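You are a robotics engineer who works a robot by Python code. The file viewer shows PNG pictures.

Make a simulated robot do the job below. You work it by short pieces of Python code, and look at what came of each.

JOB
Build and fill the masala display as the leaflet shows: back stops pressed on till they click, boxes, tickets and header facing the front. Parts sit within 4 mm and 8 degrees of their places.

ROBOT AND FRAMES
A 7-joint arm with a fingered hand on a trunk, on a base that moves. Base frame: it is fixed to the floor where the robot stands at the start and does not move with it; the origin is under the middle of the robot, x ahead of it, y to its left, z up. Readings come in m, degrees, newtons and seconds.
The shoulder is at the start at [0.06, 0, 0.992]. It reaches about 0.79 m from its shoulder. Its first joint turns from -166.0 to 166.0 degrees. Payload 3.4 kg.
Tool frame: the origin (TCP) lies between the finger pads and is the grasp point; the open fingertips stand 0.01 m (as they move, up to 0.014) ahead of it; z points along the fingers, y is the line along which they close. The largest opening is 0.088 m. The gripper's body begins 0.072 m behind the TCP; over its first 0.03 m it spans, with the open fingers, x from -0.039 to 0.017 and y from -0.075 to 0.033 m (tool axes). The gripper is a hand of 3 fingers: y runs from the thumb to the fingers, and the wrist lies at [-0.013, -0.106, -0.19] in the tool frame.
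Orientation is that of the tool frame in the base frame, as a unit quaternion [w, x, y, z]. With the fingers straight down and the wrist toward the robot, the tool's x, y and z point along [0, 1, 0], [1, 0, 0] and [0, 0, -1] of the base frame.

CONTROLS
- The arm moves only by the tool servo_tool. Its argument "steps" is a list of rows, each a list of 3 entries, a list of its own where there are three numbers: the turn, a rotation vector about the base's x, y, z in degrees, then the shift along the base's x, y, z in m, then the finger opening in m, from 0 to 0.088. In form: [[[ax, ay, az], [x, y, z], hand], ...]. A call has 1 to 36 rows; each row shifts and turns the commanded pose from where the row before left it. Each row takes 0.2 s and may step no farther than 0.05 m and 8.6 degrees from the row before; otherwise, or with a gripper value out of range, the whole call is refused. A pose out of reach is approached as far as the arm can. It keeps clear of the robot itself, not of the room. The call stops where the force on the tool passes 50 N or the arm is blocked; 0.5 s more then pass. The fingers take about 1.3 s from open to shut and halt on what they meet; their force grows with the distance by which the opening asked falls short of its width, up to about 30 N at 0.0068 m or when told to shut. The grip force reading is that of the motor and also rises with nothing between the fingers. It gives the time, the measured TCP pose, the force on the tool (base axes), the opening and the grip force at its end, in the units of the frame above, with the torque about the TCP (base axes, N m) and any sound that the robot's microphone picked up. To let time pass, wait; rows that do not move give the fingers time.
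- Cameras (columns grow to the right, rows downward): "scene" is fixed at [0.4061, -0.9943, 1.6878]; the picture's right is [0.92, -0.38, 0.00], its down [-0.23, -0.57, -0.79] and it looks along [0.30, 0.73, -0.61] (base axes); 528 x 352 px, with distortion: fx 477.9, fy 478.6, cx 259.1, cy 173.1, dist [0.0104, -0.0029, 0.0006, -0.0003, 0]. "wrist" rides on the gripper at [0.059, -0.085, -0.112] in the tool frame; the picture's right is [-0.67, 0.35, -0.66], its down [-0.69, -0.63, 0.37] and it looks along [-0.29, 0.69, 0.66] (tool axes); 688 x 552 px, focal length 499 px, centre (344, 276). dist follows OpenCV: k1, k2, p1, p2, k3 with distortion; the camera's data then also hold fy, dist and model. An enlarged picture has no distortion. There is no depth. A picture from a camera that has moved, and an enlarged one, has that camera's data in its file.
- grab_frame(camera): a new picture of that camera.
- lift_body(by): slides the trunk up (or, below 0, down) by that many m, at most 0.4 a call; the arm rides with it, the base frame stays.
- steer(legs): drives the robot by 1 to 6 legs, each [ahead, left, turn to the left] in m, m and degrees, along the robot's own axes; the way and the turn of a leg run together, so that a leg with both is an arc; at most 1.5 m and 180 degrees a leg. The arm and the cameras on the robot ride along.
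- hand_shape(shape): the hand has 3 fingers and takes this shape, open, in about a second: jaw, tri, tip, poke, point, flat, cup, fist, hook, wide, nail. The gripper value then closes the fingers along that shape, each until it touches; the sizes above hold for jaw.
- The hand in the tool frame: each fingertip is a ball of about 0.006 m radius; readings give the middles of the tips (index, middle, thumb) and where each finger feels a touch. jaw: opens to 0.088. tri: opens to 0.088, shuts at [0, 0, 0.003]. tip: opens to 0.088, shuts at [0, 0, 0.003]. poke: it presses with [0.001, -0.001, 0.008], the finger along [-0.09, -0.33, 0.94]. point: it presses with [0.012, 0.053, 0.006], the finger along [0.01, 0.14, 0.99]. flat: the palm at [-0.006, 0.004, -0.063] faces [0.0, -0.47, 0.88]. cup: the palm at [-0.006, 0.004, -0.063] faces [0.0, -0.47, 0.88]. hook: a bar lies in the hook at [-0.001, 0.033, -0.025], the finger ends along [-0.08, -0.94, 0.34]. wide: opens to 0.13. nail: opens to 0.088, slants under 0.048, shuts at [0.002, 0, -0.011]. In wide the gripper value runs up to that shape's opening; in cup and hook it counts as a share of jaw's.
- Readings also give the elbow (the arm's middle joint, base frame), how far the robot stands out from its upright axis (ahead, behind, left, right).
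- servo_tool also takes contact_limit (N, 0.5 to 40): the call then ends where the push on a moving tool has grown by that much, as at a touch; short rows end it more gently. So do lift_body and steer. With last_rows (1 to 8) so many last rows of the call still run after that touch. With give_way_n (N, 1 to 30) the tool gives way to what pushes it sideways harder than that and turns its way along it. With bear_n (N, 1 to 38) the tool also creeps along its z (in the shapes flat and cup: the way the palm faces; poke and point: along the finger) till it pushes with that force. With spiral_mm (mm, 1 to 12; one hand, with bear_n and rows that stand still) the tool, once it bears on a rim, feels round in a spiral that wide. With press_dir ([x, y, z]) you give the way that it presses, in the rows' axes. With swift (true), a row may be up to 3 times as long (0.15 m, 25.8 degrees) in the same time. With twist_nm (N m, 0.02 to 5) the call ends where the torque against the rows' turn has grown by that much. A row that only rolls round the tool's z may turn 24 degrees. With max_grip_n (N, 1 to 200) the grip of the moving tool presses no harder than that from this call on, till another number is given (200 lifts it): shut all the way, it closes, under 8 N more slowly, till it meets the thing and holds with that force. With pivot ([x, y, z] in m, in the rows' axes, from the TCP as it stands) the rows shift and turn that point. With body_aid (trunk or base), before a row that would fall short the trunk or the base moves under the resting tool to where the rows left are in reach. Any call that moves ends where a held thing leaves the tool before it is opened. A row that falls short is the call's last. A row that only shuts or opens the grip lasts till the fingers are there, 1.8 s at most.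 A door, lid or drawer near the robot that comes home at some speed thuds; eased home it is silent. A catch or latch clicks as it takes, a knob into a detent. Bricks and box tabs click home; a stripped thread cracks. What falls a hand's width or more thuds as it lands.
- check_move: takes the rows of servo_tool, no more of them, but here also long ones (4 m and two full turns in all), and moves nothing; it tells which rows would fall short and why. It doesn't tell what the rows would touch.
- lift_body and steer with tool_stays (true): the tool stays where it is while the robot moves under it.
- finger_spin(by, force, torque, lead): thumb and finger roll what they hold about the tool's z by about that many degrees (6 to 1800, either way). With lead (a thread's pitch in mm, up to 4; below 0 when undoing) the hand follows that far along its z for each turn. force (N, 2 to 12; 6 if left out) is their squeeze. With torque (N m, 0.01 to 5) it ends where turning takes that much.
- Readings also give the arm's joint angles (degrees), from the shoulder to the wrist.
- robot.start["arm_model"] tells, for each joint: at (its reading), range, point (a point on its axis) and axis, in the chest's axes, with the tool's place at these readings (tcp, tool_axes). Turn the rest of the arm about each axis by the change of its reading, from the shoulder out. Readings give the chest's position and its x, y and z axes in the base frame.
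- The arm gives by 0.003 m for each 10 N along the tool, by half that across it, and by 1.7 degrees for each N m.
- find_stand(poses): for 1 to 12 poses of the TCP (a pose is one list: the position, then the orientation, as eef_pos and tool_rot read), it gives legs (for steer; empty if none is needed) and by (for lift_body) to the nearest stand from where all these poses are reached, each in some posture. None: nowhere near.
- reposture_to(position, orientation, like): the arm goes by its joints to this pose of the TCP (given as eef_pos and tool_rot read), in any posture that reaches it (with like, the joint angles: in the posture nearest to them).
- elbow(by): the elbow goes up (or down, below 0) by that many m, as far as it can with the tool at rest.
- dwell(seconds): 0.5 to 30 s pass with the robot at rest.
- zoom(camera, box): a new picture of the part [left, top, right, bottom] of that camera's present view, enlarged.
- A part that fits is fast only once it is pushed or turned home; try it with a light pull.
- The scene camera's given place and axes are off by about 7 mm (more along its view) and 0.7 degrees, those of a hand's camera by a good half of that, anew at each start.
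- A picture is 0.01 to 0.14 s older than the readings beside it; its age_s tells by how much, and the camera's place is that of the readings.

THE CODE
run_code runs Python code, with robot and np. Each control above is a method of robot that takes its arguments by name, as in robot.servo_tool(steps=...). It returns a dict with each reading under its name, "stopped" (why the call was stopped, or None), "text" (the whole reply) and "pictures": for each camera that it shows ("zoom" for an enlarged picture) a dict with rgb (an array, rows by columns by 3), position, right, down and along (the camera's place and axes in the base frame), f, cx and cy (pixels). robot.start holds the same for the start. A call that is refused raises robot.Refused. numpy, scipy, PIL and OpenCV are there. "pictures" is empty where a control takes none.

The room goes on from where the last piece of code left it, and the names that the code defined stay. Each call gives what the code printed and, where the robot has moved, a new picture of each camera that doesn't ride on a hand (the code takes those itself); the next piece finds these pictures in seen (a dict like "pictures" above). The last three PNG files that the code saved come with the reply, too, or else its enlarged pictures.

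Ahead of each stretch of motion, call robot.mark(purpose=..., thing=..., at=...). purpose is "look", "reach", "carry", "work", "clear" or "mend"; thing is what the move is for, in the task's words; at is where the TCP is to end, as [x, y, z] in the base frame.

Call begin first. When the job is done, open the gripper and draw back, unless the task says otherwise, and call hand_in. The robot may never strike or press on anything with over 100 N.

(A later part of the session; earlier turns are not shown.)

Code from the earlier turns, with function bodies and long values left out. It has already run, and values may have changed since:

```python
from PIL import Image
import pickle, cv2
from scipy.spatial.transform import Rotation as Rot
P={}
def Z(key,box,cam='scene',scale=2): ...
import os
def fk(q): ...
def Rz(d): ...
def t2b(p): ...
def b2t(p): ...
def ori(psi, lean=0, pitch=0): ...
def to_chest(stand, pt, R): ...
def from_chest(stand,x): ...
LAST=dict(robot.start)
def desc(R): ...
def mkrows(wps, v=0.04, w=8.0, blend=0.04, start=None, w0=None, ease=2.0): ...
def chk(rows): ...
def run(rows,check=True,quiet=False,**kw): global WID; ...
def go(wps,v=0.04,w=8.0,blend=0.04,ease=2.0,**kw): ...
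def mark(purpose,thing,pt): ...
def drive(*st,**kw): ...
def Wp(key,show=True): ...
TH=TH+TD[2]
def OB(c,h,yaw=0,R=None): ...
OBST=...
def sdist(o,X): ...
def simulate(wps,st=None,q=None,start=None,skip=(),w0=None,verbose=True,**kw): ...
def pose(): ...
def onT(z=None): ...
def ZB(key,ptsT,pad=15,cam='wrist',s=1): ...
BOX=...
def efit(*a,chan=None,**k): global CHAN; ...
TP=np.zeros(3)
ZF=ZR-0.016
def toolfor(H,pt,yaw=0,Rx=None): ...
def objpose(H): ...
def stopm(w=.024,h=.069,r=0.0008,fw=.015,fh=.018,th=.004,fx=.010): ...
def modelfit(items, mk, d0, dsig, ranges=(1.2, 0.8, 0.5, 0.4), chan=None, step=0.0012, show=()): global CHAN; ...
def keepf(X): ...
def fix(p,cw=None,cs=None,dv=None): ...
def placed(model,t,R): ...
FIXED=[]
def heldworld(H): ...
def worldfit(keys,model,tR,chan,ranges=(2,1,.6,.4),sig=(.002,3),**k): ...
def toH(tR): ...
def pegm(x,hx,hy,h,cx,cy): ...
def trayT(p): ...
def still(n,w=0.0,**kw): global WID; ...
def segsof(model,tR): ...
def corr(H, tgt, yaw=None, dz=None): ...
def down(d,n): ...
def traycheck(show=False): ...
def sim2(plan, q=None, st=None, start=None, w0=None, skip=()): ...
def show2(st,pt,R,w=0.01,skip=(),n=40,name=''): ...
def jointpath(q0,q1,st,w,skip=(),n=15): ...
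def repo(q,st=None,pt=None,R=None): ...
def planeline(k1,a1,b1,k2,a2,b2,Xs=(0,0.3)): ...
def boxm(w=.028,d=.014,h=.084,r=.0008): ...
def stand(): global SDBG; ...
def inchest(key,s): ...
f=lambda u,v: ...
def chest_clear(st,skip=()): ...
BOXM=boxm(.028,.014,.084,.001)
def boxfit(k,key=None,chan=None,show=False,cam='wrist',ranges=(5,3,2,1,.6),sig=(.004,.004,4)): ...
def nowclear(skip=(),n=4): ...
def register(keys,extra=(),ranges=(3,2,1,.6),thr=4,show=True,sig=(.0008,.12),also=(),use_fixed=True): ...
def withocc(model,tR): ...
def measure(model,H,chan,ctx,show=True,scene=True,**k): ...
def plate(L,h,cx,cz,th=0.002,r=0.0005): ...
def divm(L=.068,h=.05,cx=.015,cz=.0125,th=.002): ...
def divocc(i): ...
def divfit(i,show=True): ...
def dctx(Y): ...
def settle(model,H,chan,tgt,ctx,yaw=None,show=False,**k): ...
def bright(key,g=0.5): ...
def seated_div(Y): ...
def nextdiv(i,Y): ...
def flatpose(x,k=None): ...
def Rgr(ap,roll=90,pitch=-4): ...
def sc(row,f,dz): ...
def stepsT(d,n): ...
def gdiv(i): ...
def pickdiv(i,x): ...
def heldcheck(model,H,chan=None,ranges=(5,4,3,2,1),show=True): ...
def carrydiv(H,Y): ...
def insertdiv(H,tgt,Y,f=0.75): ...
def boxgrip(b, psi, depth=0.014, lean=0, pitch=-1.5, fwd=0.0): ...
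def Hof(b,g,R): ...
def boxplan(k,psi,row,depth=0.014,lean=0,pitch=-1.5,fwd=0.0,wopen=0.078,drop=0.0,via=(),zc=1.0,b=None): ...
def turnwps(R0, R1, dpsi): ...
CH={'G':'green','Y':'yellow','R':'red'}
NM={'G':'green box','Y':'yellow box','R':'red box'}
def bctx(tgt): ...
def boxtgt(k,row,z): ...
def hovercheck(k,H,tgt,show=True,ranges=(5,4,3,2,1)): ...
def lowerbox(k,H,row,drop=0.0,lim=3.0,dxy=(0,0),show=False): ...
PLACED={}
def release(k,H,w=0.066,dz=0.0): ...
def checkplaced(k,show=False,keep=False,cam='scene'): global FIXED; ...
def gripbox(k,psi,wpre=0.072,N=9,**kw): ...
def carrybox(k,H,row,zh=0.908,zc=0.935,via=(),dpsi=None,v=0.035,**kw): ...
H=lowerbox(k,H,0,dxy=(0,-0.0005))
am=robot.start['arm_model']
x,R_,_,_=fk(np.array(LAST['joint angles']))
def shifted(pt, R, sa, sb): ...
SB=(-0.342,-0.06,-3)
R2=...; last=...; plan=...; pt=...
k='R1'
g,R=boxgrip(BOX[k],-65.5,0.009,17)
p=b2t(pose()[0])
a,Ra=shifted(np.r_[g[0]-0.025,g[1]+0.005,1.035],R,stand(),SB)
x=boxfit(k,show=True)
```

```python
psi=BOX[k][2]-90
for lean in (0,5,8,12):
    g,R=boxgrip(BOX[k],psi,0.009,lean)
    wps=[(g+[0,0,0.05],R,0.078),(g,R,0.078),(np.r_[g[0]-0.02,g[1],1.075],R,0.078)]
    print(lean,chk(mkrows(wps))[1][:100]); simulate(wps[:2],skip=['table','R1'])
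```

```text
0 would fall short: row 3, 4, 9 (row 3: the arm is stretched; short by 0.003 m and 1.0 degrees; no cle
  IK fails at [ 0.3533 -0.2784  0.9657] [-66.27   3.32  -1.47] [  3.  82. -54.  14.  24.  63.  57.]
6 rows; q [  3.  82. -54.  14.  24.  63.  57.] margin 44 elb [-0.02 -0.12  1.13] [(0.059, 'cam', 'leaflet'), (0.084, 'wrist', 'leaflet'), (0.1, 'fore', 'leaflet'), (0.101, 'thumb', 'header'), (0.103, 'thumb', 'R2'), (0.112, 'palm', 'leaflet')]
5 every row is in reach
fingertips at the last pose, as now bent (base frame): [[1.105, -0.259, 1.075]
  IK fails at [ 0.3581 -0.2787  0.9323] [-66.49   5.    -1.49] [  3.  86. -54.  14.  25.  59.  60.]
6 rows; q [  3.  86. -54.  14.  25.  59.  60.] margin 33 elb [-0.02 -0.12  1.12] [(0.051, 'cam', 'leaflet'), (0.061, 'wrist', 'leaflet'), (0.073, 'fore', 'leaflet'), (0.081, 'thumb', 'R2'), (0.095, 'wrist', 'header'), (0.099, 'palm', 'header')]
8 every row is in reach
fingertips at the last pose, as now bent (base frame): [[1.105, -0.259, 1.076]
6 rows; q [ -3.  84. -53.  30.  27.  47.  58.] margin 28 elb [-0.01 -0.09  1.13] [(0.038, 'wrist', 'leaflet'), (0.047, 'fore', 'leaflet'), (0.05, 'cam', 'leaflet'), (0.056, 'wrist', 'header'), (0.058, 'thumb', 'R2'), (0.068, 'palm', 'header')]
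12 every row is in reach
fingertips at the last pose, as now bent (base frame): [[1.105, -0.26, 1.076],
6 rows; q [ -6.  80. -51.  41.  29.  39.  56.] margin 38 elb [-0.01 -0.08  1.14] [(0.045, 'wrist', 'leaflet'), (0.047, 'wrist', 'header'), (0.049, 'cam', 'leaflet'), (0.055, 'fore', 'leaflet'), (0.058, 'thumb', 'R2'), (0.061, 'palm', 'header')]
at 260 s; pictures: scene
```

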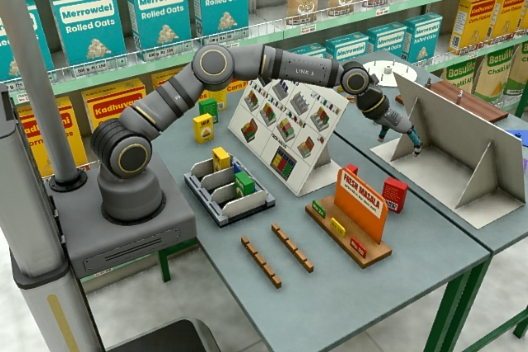

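```python
g,R=boxgrip(BOX[k],psi,0.009,12)
mark('reach',NM['R'],g)
go([(g+[0,0,0.07],R,0.078),(g+[0,0,0.026],R,0.078)],v=0.03,blend=0.02); nowclear(['R1'])
x=boxfit(k); print(x)
H=gripbox(k,BOX[k][2]-90,depth=0.009,lean=12)
```

```text
t=261.6 stop=None T=[ 0.3575 -0.2782  0.9289] (read [ 0.3579 -0.2766  0.9281]) plp=[-66.67  11.87  -1.36] F=[0.2, 0.2, 0.3] M=[-0.02, -0.01, -0.01] w=0.0775 g=0.1
   q [-6.5, 76.3, -50.5, 41.3, 27.5, 41.6, 55.0] elb [-0.015 -0.076  1.16 ] stand [-0.336 -0.061 -3.053  1.118]
    {'stops so far': 2}
clear [(0.05, 'wrist', 'leaflet'), (0.053, 'cam', 'leaflet'), (0.061, 'fore', 'leaflet'), (0.063, 'thumb', 'R2')]
  bR1: n=246 miss=75 med=0.067mm
  fit [ 0.3565 -0.2799 23.0925] +- [0.     0.0001 0.0703]
[ 0.3565 -0.2799 23.0925]
t=264.0 stop=None T=[ 0.3565 -0.2784  0.8963] (read [ 0.3571 -0.2792  0.8965]) plp=[-67.25  11.85  -1.42] F=[0.3, -0.2, 0.1] M=[0.01, 0.01, 0.0] w=0.0531 g=9.0
   q [-5.7, 80.2, -50.3, 39.6, 27.4, 39.6, 57.4] elb [-0.015 -0.077  1.14 ] stand [-0.336 -0.061 -3.053  1.118]
    {'mean force': [-0.05, -0.13, 0.07], 'touch': [[0.0044, 0.0252, 0.0033], [-0.0088, 0.0253, 0.0029], [-0.0009, -0.0311, 0.0033]], 'stops so far': 2}
  tips [[0.0049, 0.0288, 0.0028], [-0.01, 0.0301, 0.0033], [-0.0005, -0.0342, 0.0031]] touch [[0.0044, 0.0252, 0.0033], [-0.0088, 0.0253, 0.0029], [-0.0009, -0.0311, 0.0033]]
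  h1: n=247 miss=74 med=0.195mm
  h2: n=255 miss=66 med=0.232mm
  fit [-0.0017  0.0028 -0.0002 -0.2621  0.456   0.6138] +- [0.0001 0.0001 0.0001 0.1273 0.0993 0.1785]
  at [ 0.3552 -0.2769  0.8198] yaw,pitch,roll [23.71  0.53  0.02]
  slip mm (tool) [-0.  -3.3  0.1] turn [ 0.1 -0.5 -0.6]
  H [-0.0163 -0.0039  0.0746]
at 264 s; pictures: scene, h1.png, h2.png
```

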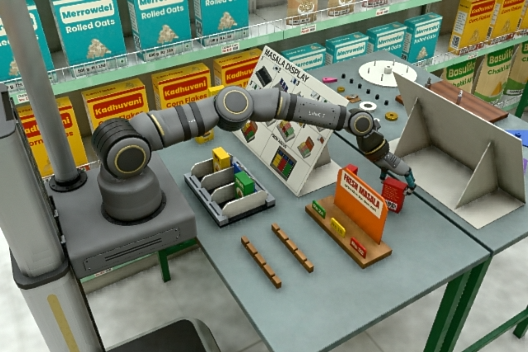

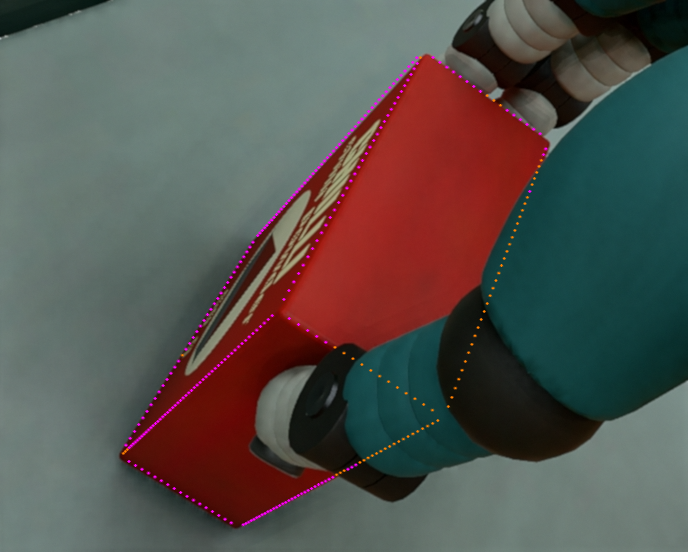

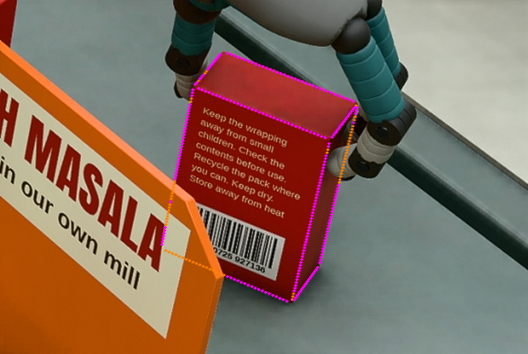

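```python
row=0; tgt=boxtgt(k,row,0.908); pt,R2=toolfor(H,tgt,180+TP[2]); p,R=pose(); p=b2t(p)
dps=(desc(R2)[0]-desc(R)[0]); f=turnwps(R,R2,dps); print(dps)
wps=[(np.r_[p[0]-0.005,p[1],0.96],R,0),(np.r_[p[0]-0.03,p[1]+0.005,1.085],f(0.12),0),(np.array([0.16,-0.19,1.085]),f(0.5),0),(np.r_[pt[:2],1.025],R2,0),(pt,R2,0)]
simulate([(a,b,0.054) for a,b,c in wps],w0=0.054,skip=['table'],blend=0.03)
def heldclear(rows,H,model=BOXM,skip=()):
    p,R=pose(); V=np.array([[x,y,z] for x in (-.014,0,.014) for y in np.linspace(-.028,.028,5) for z in (0,.042,.084)]) if model is BOXM else np.vstack([np.linspace(a,b,8) for pl in model['polys'] for a in pl['V'] for b in pl['V']])
    worst={}
    for a in rows:
        for _ in range(3):
            p=p+np.array(a[1])/3;R=Rot.from_rotvec(np.radians(a[0])/3).as_matrix()@R
            Wd=np.array([b2t(v) for v in (p+(H[0]+V@H[1].T)@R.T)])
            for n,o in OBST.items():
                if n not in skip: worst[n]=min(worst.get(n,9),round(float(sdist(o,Wd).min()),3))
    print('held',sorted((d,n) for n,d in worst.items())[:6])
rows=mkrows(wps,v=0.035,w=8,blend=0.03,ease=2.5); heldclear(rows,H,skip=['table']); print(chk(rows)[1][:60])
```

```text
156.31
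25 rows; q [   7.   15.    3.  120.   40.   68. -115.] margin 27 elb [-0.18 -0.08  1.36] [(0.045, 'wrist', 'leaflet'), (0.048, 'cam', 'leaflet'), (0.051, 'wrist', 'header'), (0.056, 'fore', 'leaflet'), (0.057, 'fingers', 'pY2'), (0.058, 'thumb', 'pG1')]
held [(0.008, 'stopM'), (0.01, 'pG1'), (0.011, 'pY2'), (0.016, 'stopL'), (0.016, 'stopR'), (0.027, 'div-0.033')]
every row is in reach
fingertips at the last pose, as now be
at 264 s; pictures: scene
```

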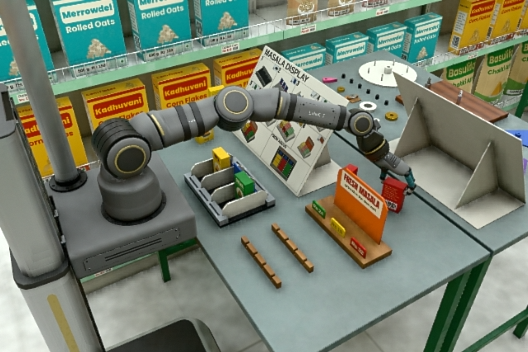

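```python
mark('carry',NM['R'],pt-[0,0,0.058])
run(rows); print(LAST.get('touch'),LAST['fingertips'])
H=hovercheck(k,H,tgt)
```

```text
t=270.3 stop=None T=[0.0177 0.0009 0.9838] (read [0.0166 0.0018 0.9836]) plp=[89.02 12.39 -1.55] F=[0.2, -0.5, -0.7] M=[-0.01, -0.01, 0.0] w=0.0496 g=9.1
   q [7.4, 16.2, 3.2, 118.9, 39.3, 67.9, -115.0] elb [-0.175 -0.083  1.357] stand [-0.337 -0.061 -3.053  1.119]
    {'touch': [[0.0053, 0.0254, 0.0028], [-0.0089, 0.0247, 0.0029], [0.0004, -0.0298, 0.003]], 'stops so far': 2}
[[0.0053, 0.0254, 0.0028], [-0.0089, 0.0247, 0.0029], [0.0004, -0.0298, 0.003]] [[0.004, 0.0293, 0.0025], [-0.0098, 0.0291, 0.003], [0.0011, -0.0345, 0.0024]]
  reg h4: n=663 med=0.112mm  reg h1: n=332 med=0.091mm dv [-0.3509 -0.0452  0.6716] [-0.0005 -0.109  -0.0066]
  h1: n=249 miss=72 med=0.098mm
  h2: n=255 miss=48 med=0.111mm
  fit [-0.0019 -0.0015  0.0004 -0.9531  1.0953 -1.5412] +- [0.0001 0.0002 0.0002 0.1554 0.0708 0.0996]
  at [ 0.0155 -0.002   0.9076] yaw,pitch,roll [178.43  -1.23   0.66]
err [ 0.57 -2.52 -0.37] yaw -1.57 pitch,roll [-1.23  0.66] slip [ 2.1 -1.2  0.1]
at 270 s; pictures: scene, h4.png, h1.png, h2.png
```

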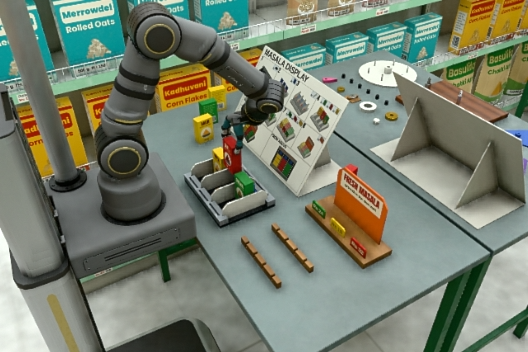

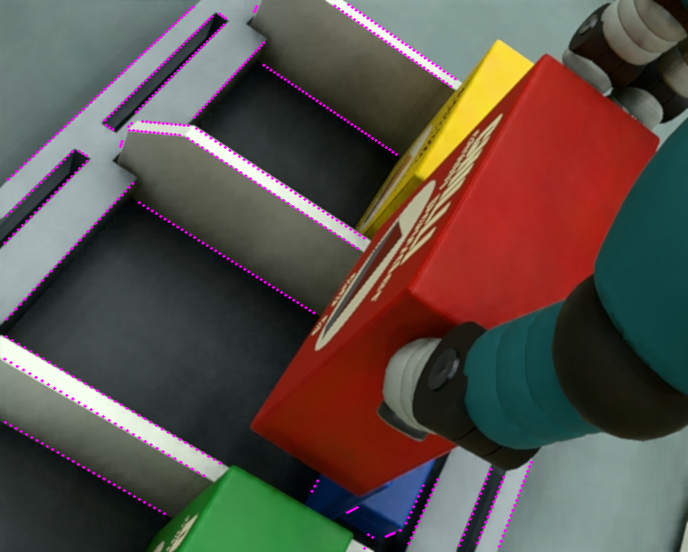

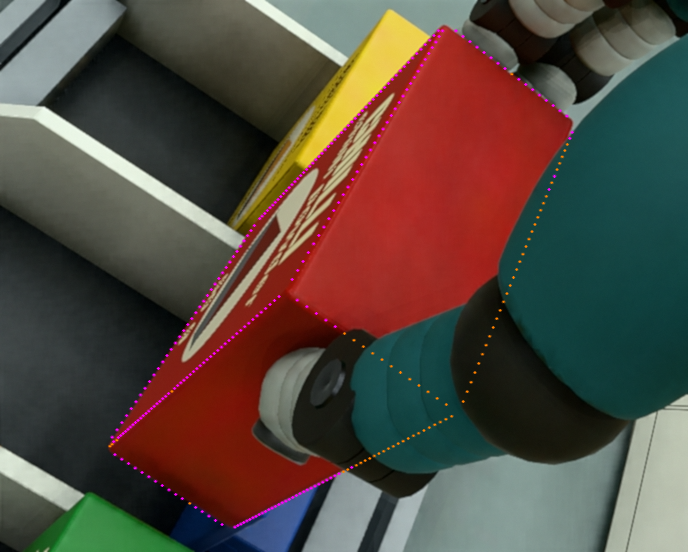

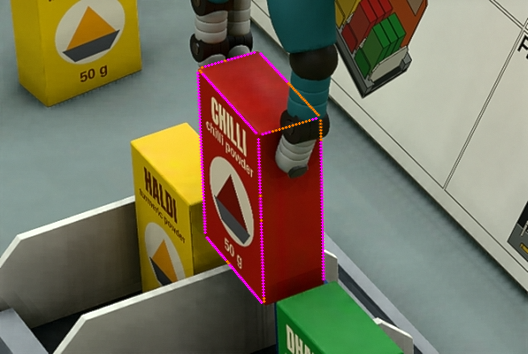

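```python
H=lowerbox(k,H,0,drop=0.019,dxy=(0.0003,-0.0003)); os.remove('h1.png'); os.remove('h2.png')
t,R=pose(); print([b2t(t+R@np.array(a)).round(4) for a in LAST['fingertips']])
ZB('h2',np.array([[0,-0.06,0.9],[0.03,0.06,0.94],[0,0.06,0.9],[0.03,-0.06,0.94]]),4,cam='scene',s=2)
```

```text
t=273.4 stop=None T=[0.0156 0.0018 0.9261] (read [0.0153 0.0043 0.925 ]) plp=[90.63 11.67 -2.05] F=[0.0, -0.5, -1.2] M=[0.04, -0.03, -0.02] w=0.0508 g=9.0
   q [8.3, 25.1, 4.1, 120.1, 41.6, 60.3, -123.7] elb [-0.137 -0.091  1.337] stand [-0.337 -0.061 -3.053  1.119]
    {'touch': [[0.005, 0.0257, 0.0025], [-0.0089, 0.0248, 0.0042], [0.0013, -0.0309, 0.0026]], 'stops so far': 2}
  reg h4: n=520 med=0.129mm  reg h1: n=226 med=0.108mm dv [-1.8522  0.2138  0.8267] [-0.094   0.1559 -0.1134]
  h1: n=171 miss=78 med=0.093mm
  h2: n=175 miss=47 med=0.108mm
  fit [-0.0018 -0.0021  0.0001 -0.4514  1.3335  0.6549] +- [0.0001 0.0004 0.0002 0.2921 0.0934 0.1261]
  at [ 0.0123 -0.0023  0.85  ] yaw,pitch,roll [-179.32   -1.91    0.39]
err [-2.93 -2.47 -0.14] yaw 0.68 pitch,roll [-1.91  0.39] slip [ 2.1 -1.8  0.3]
[array([0.01  , 0.0304, 0.9255]), array([0.0229, 0.0308, 0.9207]), array([ 0.0142, -0.0333,  0.9223])]
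at 273 s; pictures: scene, h4.png, h2.png
```

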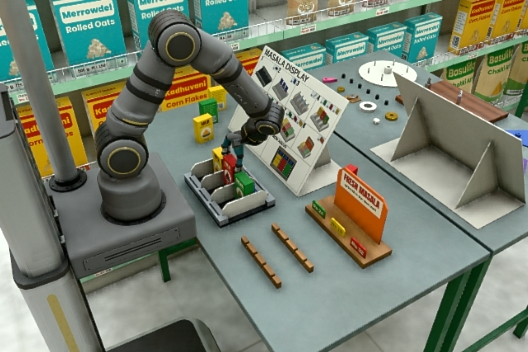

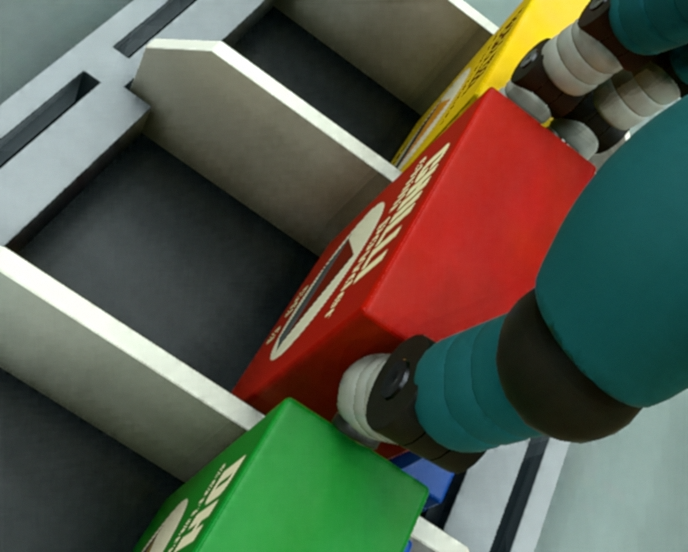

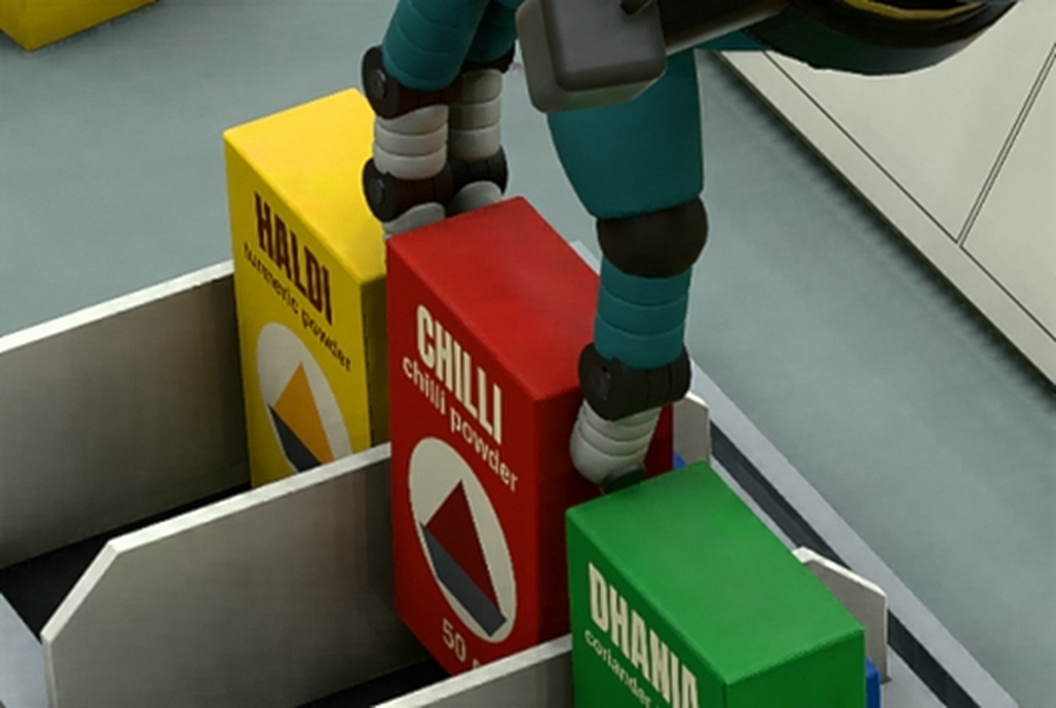

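```python
tg=boxtgt(k,0,ZF+0.020)+[0.0003,-0.0005,0]
run([sc(corr(H,tg,yaw=180+TP[2],dz=0),0.85,0.001)],check=False)
H=hovercheck(k,H,tg,show=False,ranges=(3,2,1)); os.remove('h1.png')
t,R=pose(); print([b2t(t+R@np.array(a)).round(4) for a in LAST['fingertips']])
```

```text
t=273.9 stop=None T=[0.0167 0.0029 0.9262] (read [0.0146 0.0033 0.9265]) plp=[90.01 10.15 -2.32] F=[-0.3, 0.3, -1.3] M=[-0.04, 0.0, -0.01] w=0.0497 g=9.5
   q [8.9, 23.9, 4.4, 121.6, 43.0, 59.1, -125.3] elb [-0.141 -0.093  1.344] stand [-0.337 -0.061 -3.053  1.119]
    {'touch': [[0.005, 0.0246, 0.0033], [-0.0091, 0.0246, 0.0041], [0.0005, -0.0304, 0.0028]], 'stops so far': 2}
  reg h4: n=518 med=0.122mm  reg h1: n=218 med=0.115mm dv [-2.0769 -0.46   -0.6714] [-0.0578  0.1648 -0.1543]
  h1: n=174 miss=73 med=0.092mm
  h2: n=174 miss=48 med=0.109mm
  fit [-0.0001 -0.0006  0.0009 -0.1333  0.0432  1.3427] +- [0.0001 0.0004 0.0002 0.2971 0.0897 0.1265]
  at [ 0.0152 -0.0013  0.8509] yaw,pitch,roll [-178.65   -0.45    0.25]
err [-0.08 -1.3  -0.24] yaw 1.35 pitch,roll [-0.45  0.25] slip [ 0.4 -0.5 -0.9]
[array([0.0113, 0.0319, 0.9252]), array([0.0245, 0.0319, 0.9212]), array([ 0.0169, -0.0314,  0.9221])]
at 274 s; pictures: scene, h4.png, h2.png
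```

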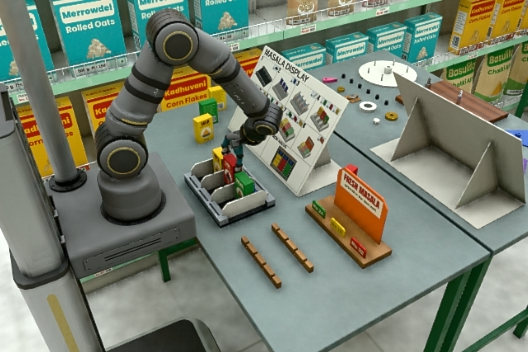

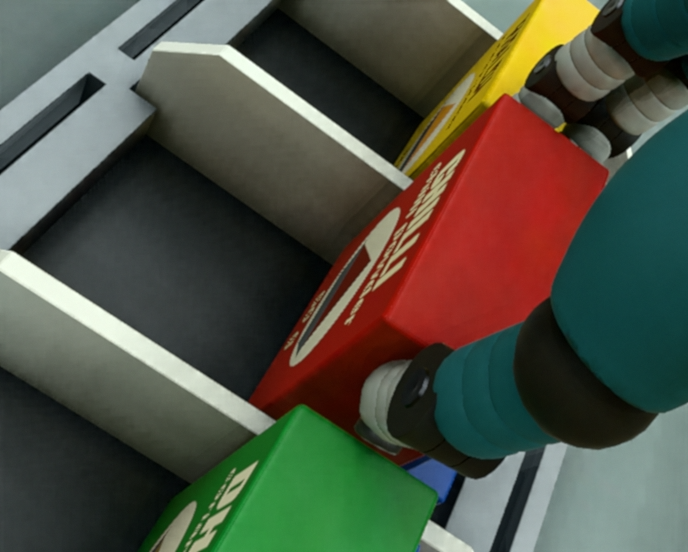

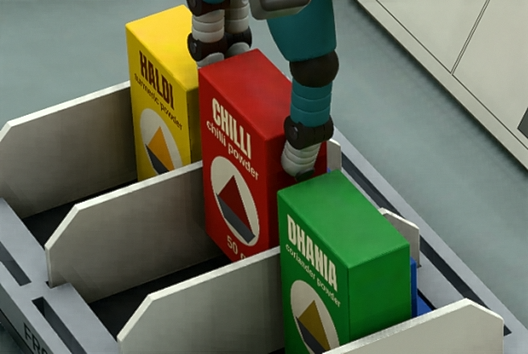

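```python
def letdown(k,H,w=0.062):
    o,e=objpose(H); p=b2t(pose()[0]); mark('clear',NM[k[0]],p+[0,0,0.04])
    r=run([[[0,0,0],[0,0,0.0015],w],[[0,0,0],[0,0,0.0005],w],[[0,0,0],[0,0,0.006],w],[[0,0,0],[0,0,0.016],w],[[0,0,0],[0,0,0.016],w+0.004]],check=False)
    PLACED[k]=np.array([o[0],o[1],e[0]%360]); OBST['p'+k]=OB([o[0],o[1],ZF+.042],[.014,.028,.042],e[0])
letdown(k,H)
for kk in ('R1','G1','Y2'): checkplaced(kk,kk=='R1')
Wp('w')
```

```text
t=275.3 stop=None T=[0.017  0.0016 0.9676] (read [0.0145 0.0041 0.9685]) plp=[89.93  9.84 -2.27] F=[-0.1, -0.2, 0.2] M=[-0.01, 0.03, -0.02] w=0.0646 g=0.1
   q [8.7, 17.2, 4.3, 121.4, 41.1, 64.3, -120.3] elb [-0.17  -0.084  1.356] stand [-0.337 -0.061 -3.053  1.119]
    {'stops so far': 2}
  pR1: n=178 miss=6 med=0.142mm
  fit [  0.0134   0.0039 183.3589] +- [0.0001 0.0002 0.2669]
  pG1: n=198 miss=8 med=0.128mm
  fit [  0.0167  -0.0655 181.0173] +- [0.0001 0.0002 0.2081]
  pY2: n=156 miss=7 med=0.137mm
  fit [  0.0162   0.0682 180.6896] +- [0.0001 0.0002 0.2908]
at 275 s; pictures: scene, pR1.png, w.png
```

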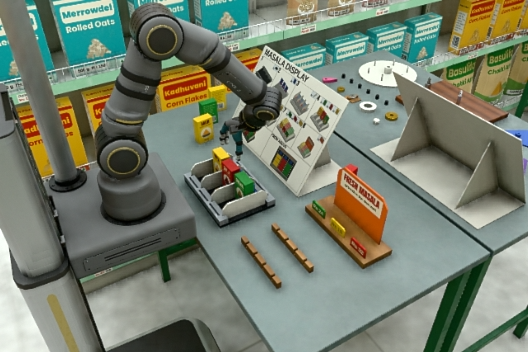

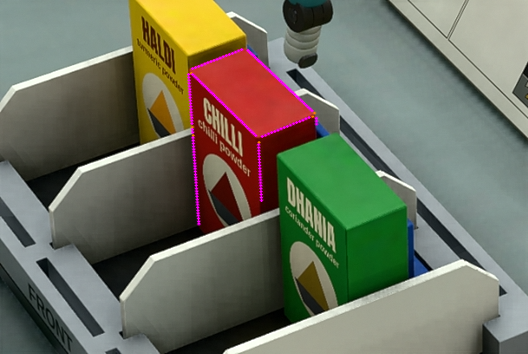

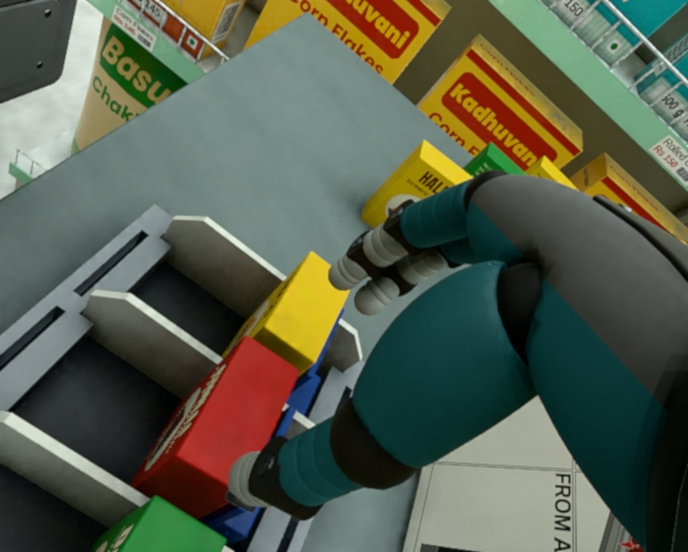

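```python
def boxpts(b): return [np.array([b[0],b[1],ZF])+[a,c,z] for a in (-.014,.014) for c in (-.028,.028) for z in (0,.084)]
def precise(keys,show=True,wrist=True):
    global FIXED
    Wp('m0',False)
    for k in keys:
        ZB('m'+k,boxpts(PLACED[k]),pad=25); ZB('s'+k,boxpts(PLACED[k]),pad=8,cam='scene')
    register(['m0'],also=['m'+k for k in keys],show=False,sig=(.0008,.05)); 
    for k in keys:
        b=PLACED[k]; t,R=t2b([b[0],b[1],ZF]),Rz(TH+b[2]); keep=list(FIXED); FIXED=[f for f in FIXED if f[0].get('name')!=k]
        M_=withocc(BOXM,(t,R)); print(k)
        x=efit(['m'+k,'s'+k],M_,onT(ZF),np.r_[b,0],(.002,.002,2,.001),ranges=(3,2,1),chan=CH[k[0]],show=show)
        FIXED=keep; os.remove('s'+k+'.png')
        if not show: os.remove('m'+k+'.png')
precise(['Y2','G1','R1'])
```

```text
reg m0: n=833 med=0.184mm dv [-1.2332 -0.5154  0.8991] [0.1288 0.0327 0.0082]
Y2
  mY2: n=172 miss=11 med=0.091mm
  sY2: n=156 miss=7 med=0.121mm
  fit [  0.0155   0.0669 180.6897   0.001 ] +- [0.0001 0.0002 0.1469 0.0002]
G1
  mG1: n=84 miss=166 med=0.063mm
  sG1: n=197 miss=9 med=0.120mm
  fit [  0.0164  -0.066  180.9863   0.0005] +- [0.0001 0.0002 0.1715 0.0002]
R1
  mR1: n=181 miss=33 med=0.164mm
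  sR1: n=151 miss=7 med=0.156mm
  fit [  0.0127   0.0032 182.588    0.001 ] +- [0.0001 0.0002 0.1571 0.0002]
at 275 s; pictures: mY2.png, mG1.png, mR1.png
```

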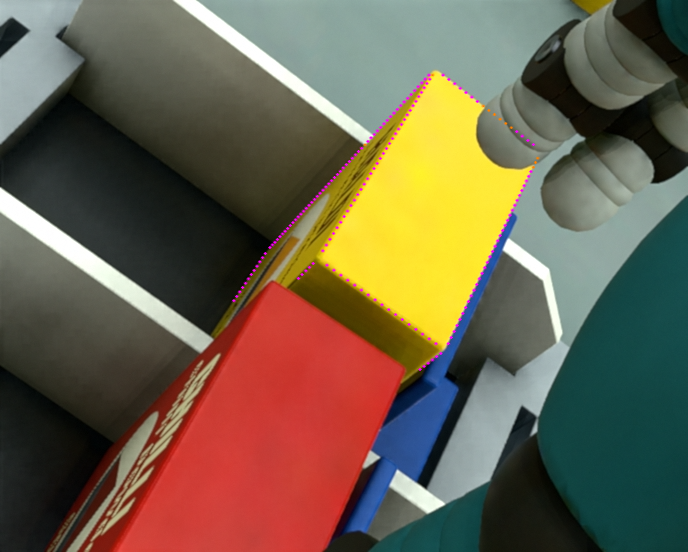

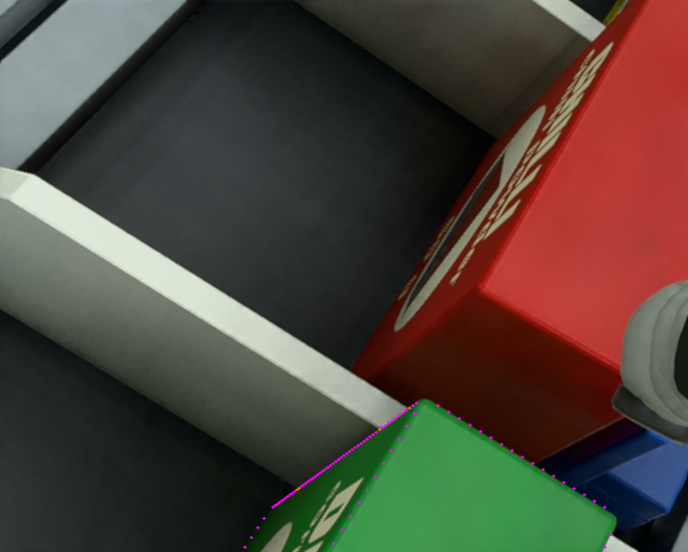

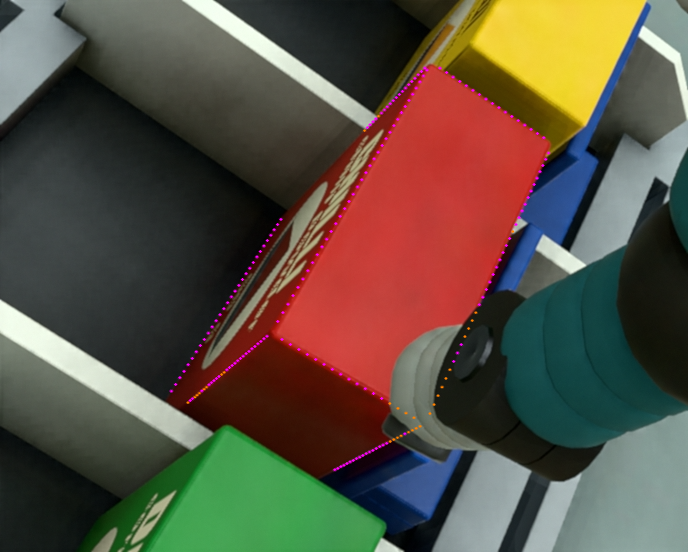

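```python
Z('leaf',[264,148,298,180],scale=2)
print(P['leaf']['rgb'].shape)
```

```text
(354, 528, 3)
at 275 s; pictures: leaf.png
```

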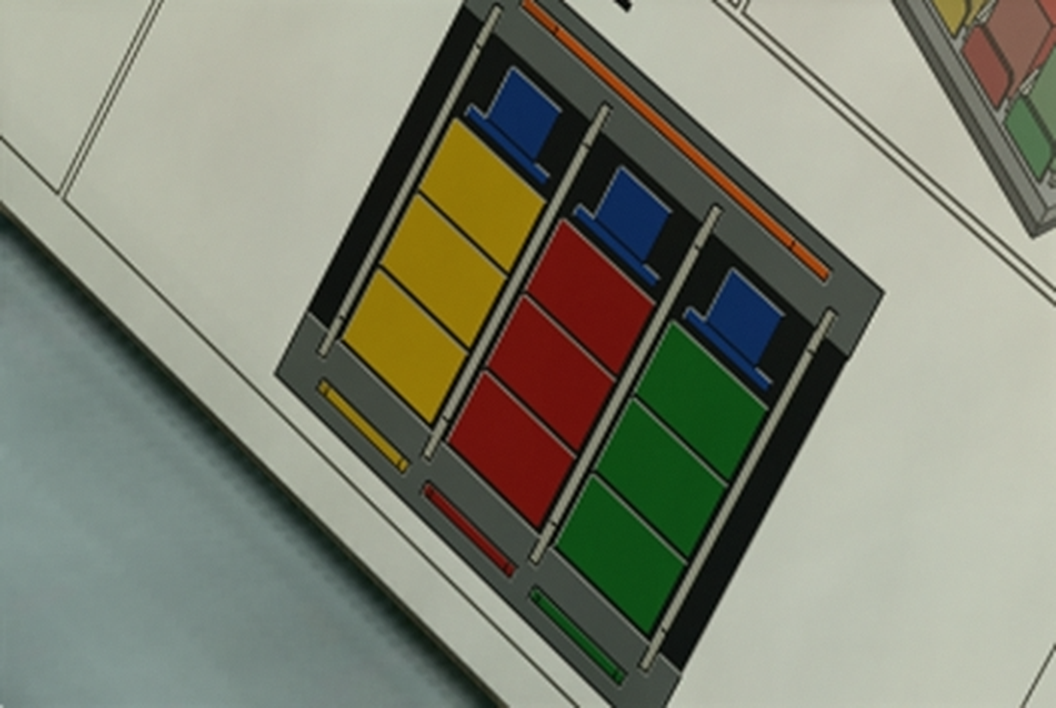

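```python
pz=Z('leaf',[260,144,302,184],scale=2)
old=np.array([[883,293],[276,374],[680,678],[308,313],[850,356],[488,-35],[650,728]],float)
# carry hand-picked points of the previous zoom over by the camera data
im=np.array(Image.open('leaf.png').convert('RGB')).astype(float)
g_=im.mean(2); m=(g_<135).astype(np.uint8); m=cv2.morphologyEx(m,cv2.MORPH_CLOSE,np.ones((9,9),np.uint8)); m=cv2.morphologyEx(m,cv2.MORPH_OPEN,np.ones((9,9),np.uint8))
n_,lab,stt,cen=cv2.connectedComponentsWithStats(m); j=lab[354,560]
cnt=max(cv2.findContours((lab==j).astype(np.uint8),cv2.RETR_EXTERNAL,cv2.CHAIN_APPROX_NONE)[0],key=len)[:,0].astype(float)
hull=cv2.convexHull(cnt.astype(np.float32)); quad=cv2.approxPolyDP(hull,15,True)[:,0]; print(quad)
lines=[]
for a,b in zip(quad,np.roll(quad,-1,0)):
    d=(b-a)/np.linalg.norm(b-a); nn=np.array([-d[1],d[0]]); s_=(cnt-a)@d; sel=(np.abs((cnt-a)@nn)<4)&(s_>15)&(s_<np.linalg.norm(b-a)-15)
    vx,vy,x0,y0=cv2.fitLine(cnt[sel].astype(np.float32),cv2.DIST_HUBER,0,.01,.01)[:,0]; lines.append(np.cross([x0,y0,1],[x0+vx,y0+vy,1]))
cs=np.array([(lambda v:v[:2]/v[2])(np.cross(lines[i-1],lines[i])) for i in range(4)]); print(cs)
BL=cs[cs[:,1].argmin()];FR=cs[cs[:,1].argmax()];BR=cs[cs[:,0].argmax()];FL=cs[cs[:,0].argmin()]
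s4=4.0; dst=np.array([[-115.3,-85.3],[115.3,-85.3],[115.3,85.3],[-115.3,85.3]])*s4+[480,360]
Hm=cv2.getPerspectiveTransform(np.float32([BL,BR,FR,FL]),np.float32(dst))
rect=cv2.warpPerspective(im.astype(np.uint8),Hm,(960,720),flags=cv2.INTER_CUBIC)
for nm,c0 in (('Y',-66),('R',0),('G',66)):
    col=rect[:,int(480+(c0-12)*s4):int(480+(c0+12)*s4)].astype(float).mean(1); sat=col.max(1)-col.min(1); on=sat>45
    e_=np.where(np.diff(on.astype(int)))[0]; print(nm,[round((360-(a+.5))/s4,1) for a in e_])
for r0 in (14,-15,-45,-76,76):
    rowp=rect[int(360-(r0+.7)*s4):int(360-(r0-.7)*s4)].astype(float).mean(0); on=(rowp.max(1)-rowp.min(1))>45
    print(r0,[round((480-(a+.5))/s4,1) for a in np.where(np.diff(on.astype(int)))[0]])
Image.fromarray(rect).save('leaf.png')
```

```text
[[498.  26.]
 [811. 300.]
 [626. 659.]
 [326. 373.]]
[[500.8905  20.2904]
 [813.3104 302.6506]
 [622.2489 663.3604]
 [323.0648 369.6905]]
Y [np.float64(78.1), np.float64(73.9), np.float64(55.1), np.float64(32.4), np.float64(28.6), np.float64(0.4), np.float64(-0.1), np.float64(-28.6), np.float64(-29.9), np.float64(-58.1), np.float64(-73.4), np.float64(-77.9)]
R [np.float64(78.1), np.float64(73.6), np.float64(55.1), np.float64(32.4), np.float64(28.1), np.float64(0.6), np.float64(-0.9), np.float64(-28.6), np.float64(-30.4), np.float64(-57.9), np.float64(-73.9), np.float64(-77.4)]
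G [np.float64(78.1), np.float64(73.9), np.float64(55.1), np.float64(32.4), np.float64(27.4), np.float64(1.4), np.float64(-1.9), np.float64(-27.9), np.float64(-31.4), np.float64(-57.4), np.float64(-74.6), np.float64(-76.6)]
14 [np.float64(94.1), np.float64(37.6), np.float64(27.6), np.float64(-27.9), np.float64(-39.4), np.float64(-93.1)]
-15 [np.float64(94.1), np.float64(37.6), np.float64(27.6), np.float64(-27.9), np.float64(-39.4), np.float64(-93.1)]
-45 [np.float64(94.1), np.float64(37.6), np.float64(27.6), np.float64(-28.1), np.float64(-39.4), np.float64(-93.1)]
-76 [np.float64(92.6), np.float64(38.9), np.float64(25.9), np.float64(-26.6), np.float64(-44.6), np.float64(-87.9)]
76 [np.float64(89.6), np.float64(-90.4)]
at 275 s; pictures: leaf.png
```

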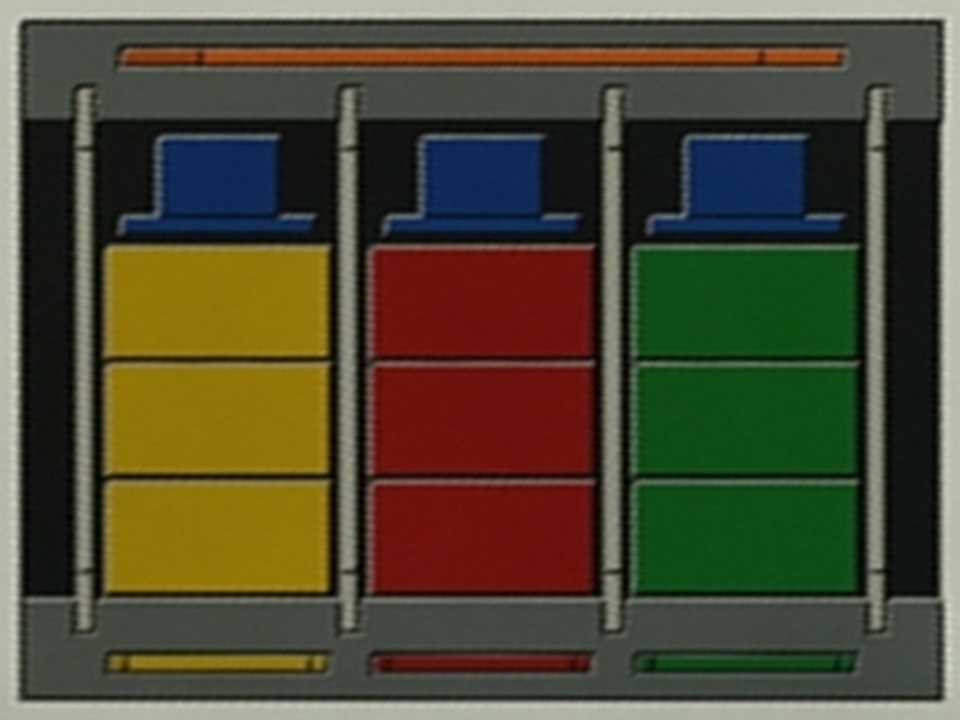

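```python
ROWX=[0.0148,-0.0144,-0.0438]
for kk,b in (('Y2',(0.0155,0.0669,180.7)),('G1',(0.0164,-0.066,181.0)),('R1',(0.0127,0.0032,182.6))):
    PLACED[kk]=np.array(b); OBST['p'+kk]=OB([b[0],b[1],ZF+.042],[.014,.028,.042],b[2])
    FIXED=[f for f in FIXED if f[0].get('name')!=kk]+[(dict(BOXM,ref=False,name=kk),t2b([b[0],b[1],ZF+0.0005]),Rz(TH+b[2]))]
OBST['chest']=OB([stand()[0]+0.04,stand()[1]+0.035,0.93],[0.143,0.152,0.05],stand()[2])
k='Y1'; psi=BOX[k][2]+90-360
g,R=boxgrip(BOX[k],psi); p=b2t(pose()[0])
wps=[(np.array([0.03,0.12,0.985]),ori(50,5,-1.5),0.075),(g+[0,-0.01,0.075],R,0.078),(g+[0,0,0.036],R,0.078)]
q_,c_=simulate(wps+[(g,R,0.078)],skip=['table','tray','Y1'],blend=0.03)
g,R,pt,R2=boxplan(k,psi,1,fwd=0.001)
q_,c_=simulate([(np.r_[g[:2],1.0],R,0.054),(np.r_[pt[:2],1.01],R2,0.054),(pt,R2,0.054),(pt+[0,0,0.001],R2,0.064)],q=q_,start=c_,w0=0.054,skip=['table','Y1'])
print(chk(mkrows(wps,blend=0.03))[1][:80])
```

```text
15 rows; q [-104.   56.  -57.  106.   40.   17.   27.] margin 10 elb [-0.29  0.16  1.25] [(0.041, 'thumb', 'pG1'), (0.041, 'thumb', 'pR1'), (0.042, 'fingers', 'pY2'), (0.044, 'fingers', 'pR1'), (0.051, 'fingers', 'G2'), (0.051, 'thumb', 'pY2')]
20 rows; q [-112.   77.  -79.  120.   43.   72.   94.] margin 27 elb [-0.33  0.19  1.17] [(-0.002, 'fingers', 'pR1'), (0.004, 'fingers', 'pY2'), (0.008, 'thumb', 'pY2'), (0.012, 'thumb', 'div0.099'), (0.014, 'fingers', 'div0.033'), (0.033, 'fingers', 'stopM')]
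every row is in reach
fingertips at the last pose, as now bent (base frame): [[0
at 275 s; pictures: scene
```

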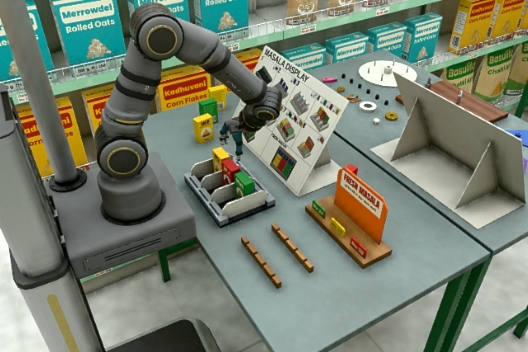

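```python
kw=dict(depth=0.012,lean=12,fwd=0.0015)
g,R=boxgrip(BOX[k],psi,**kw)
wps=[(np.array([0.03,0.12,0.985]),ori(50,11,-1.5),0.075),(g+[0,-0.01,0.075],R,0.078),(g+[0,0,0.034],R,0.078)]
q_,c_=simulate(wps+[(g,R,0.078)],skip=['table','tray','Y1'],blend=0.03)
g,R,pt,R2=boxplan(k,psi,1,**kw)
q_,c_=simulate([(np.r_[g[:2],1.0],R,0.054),(np.r_[pt[:2],1.01],R2,0.054),(pt,R2,0.054),(pt+[0,0,0.001],R2,0.064)],q=q_,start=c_,w0=0.054,skip=['table','Y1'])
mark('reach',NM['Y'],g); go(wps,blend=0.03)
x=boxfit(k,show=True); print(x)
```

```text
15 rows; q [-42.  34.  14. 114.  79. -25. -40.] margin 12 elb [-0.15  0.05  1.32] [(0.041, 'thumb', 'pG1'), (0.041, 'thumb', 'pR1'), (0.042, 'fingers', 'pY2'), (0.044, 'fingers', 'pR1'), (0.051, 'thumb', 'pY2'), (0.054, 'fingers', 'G2')]
19 rows; q [-41.  25.  12. 126. 138. -63.  -5.] margin 20 elb [-0.17  0.03  1.34] [(-0.001, 'fingers', 'pR1'), (0.004, 'fingers', 'pY2'), (0.008, 'thumb', 'pY2'), (0.014, 'fingers', 'div0.033'), (0.014, 'thumb', 'div0.099'), (0.034, 'fingers', 'stopM')]
t=279.1 stop=None T=[0.0589 0.2894 0.93  ] (read [0.0591 0.2922 0.9302]) plp=[ 6.27 12.06 -1.74] F=[0.1, -0.2, 0.5] M=[-0.05, 0.0, 0.02] w=0.0762 g=0.0
   q [-99.3, 40.7, -51.8, 114.1, 57.7, 7.3, 3.8] elb [-0.268  0.121  1.303] stand [-0.337 -0.061 -3.053  1.12 ]
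    {'stops so far': 2}
  bY1: n=236 miss=85 med=0.083mm
  fit [  0.0605   0.285  276.2868] +- [0.0001 0.     0.0771]
[  0.0605   0.285  276.2868]
at 279 s; pictures: scene, bY1.png
```

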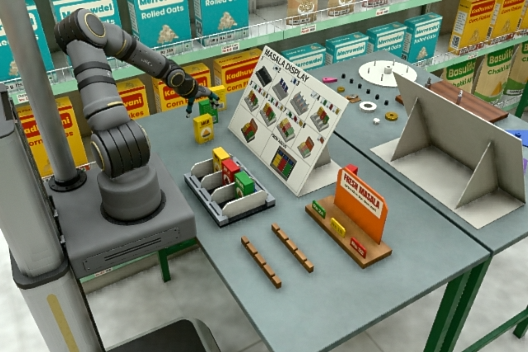

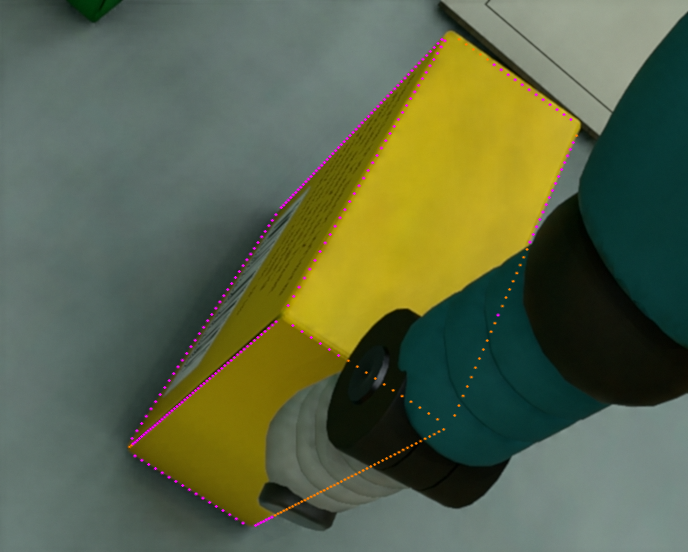

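```python
H=gripbox(k,BOX[k][2]+90-360,**kw)
def tipsinbox(H): print('  tips in box frame (front+, y, below top) mm',[((H[1].T@(np.array(a)-H[0]))*[1000,1000,-1000]+[0,0,84]).round(1).tolist() for a in LAST['fingertips']])
tipsinbox(H)
```

```text
t=281.7 stop=None T=[0.0586 0.2864 0.8936] (read [0.0594 0.2857 0.8946]) plp=[ 6.35 12.16 -1.61] F=[-0.4, -1.3, -0.1] M=[0.02, 0.0, -0.01] w=0.0501 g=8.7
   q [-86.1, 39.6, -36.2, 114.2, 57.7, -2.1, -0.2] elb [-0.233  0.119  1.302] stand [-0.337 -0.061 -3.053  1.12 ]
    {'mean force': [0.28, 0.13, -0.17], 'touch': [[0.0054, 0.0272, 0.0032], [-0.0099, 0.0277, 0.0027], [-0.0011, -0.0281, 0.0026]], 'stops so far': 2}
  tips [[0.0054, 0.031, 0.0028], [-0.0089, 0.0302, 0.0023], [-0.0001, -0.0333, 0.0015]] touch [[0.0054, 0.0272, 0.0032], [-0.0099, 0.0277, 0.0027], [-0.0011, -0.0281, 0.0026]]
  h1: n=251 miss=70 med=0.097mm
  h2: n=254 miss=67 med=0.324mm
  fit [-0.0014  0.0011 -0.0012  0.0284 -0.055   0.3657] +- [0.0001 0.0001 0.0001 0.1054 0.1376 0.1051]
  at [0.0593 0.2863 0.8188] yaw,pitch,roll [-83.35   0.01   0.06]
  slip mm (tool) [ 1.1 -1.1  1.5] turn [ 0.   0.  -0.4]
  H [-0.016  -0.0015  0.0731]
  tips in box frame (front+, y, below top) mm [[-5.9, 30.4, 9.9], [8.1, 29.6, 12.5], [-0.6, -33.9, 11.6]]
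at 282 s; pictures: scene, h1.png, h2.png
```

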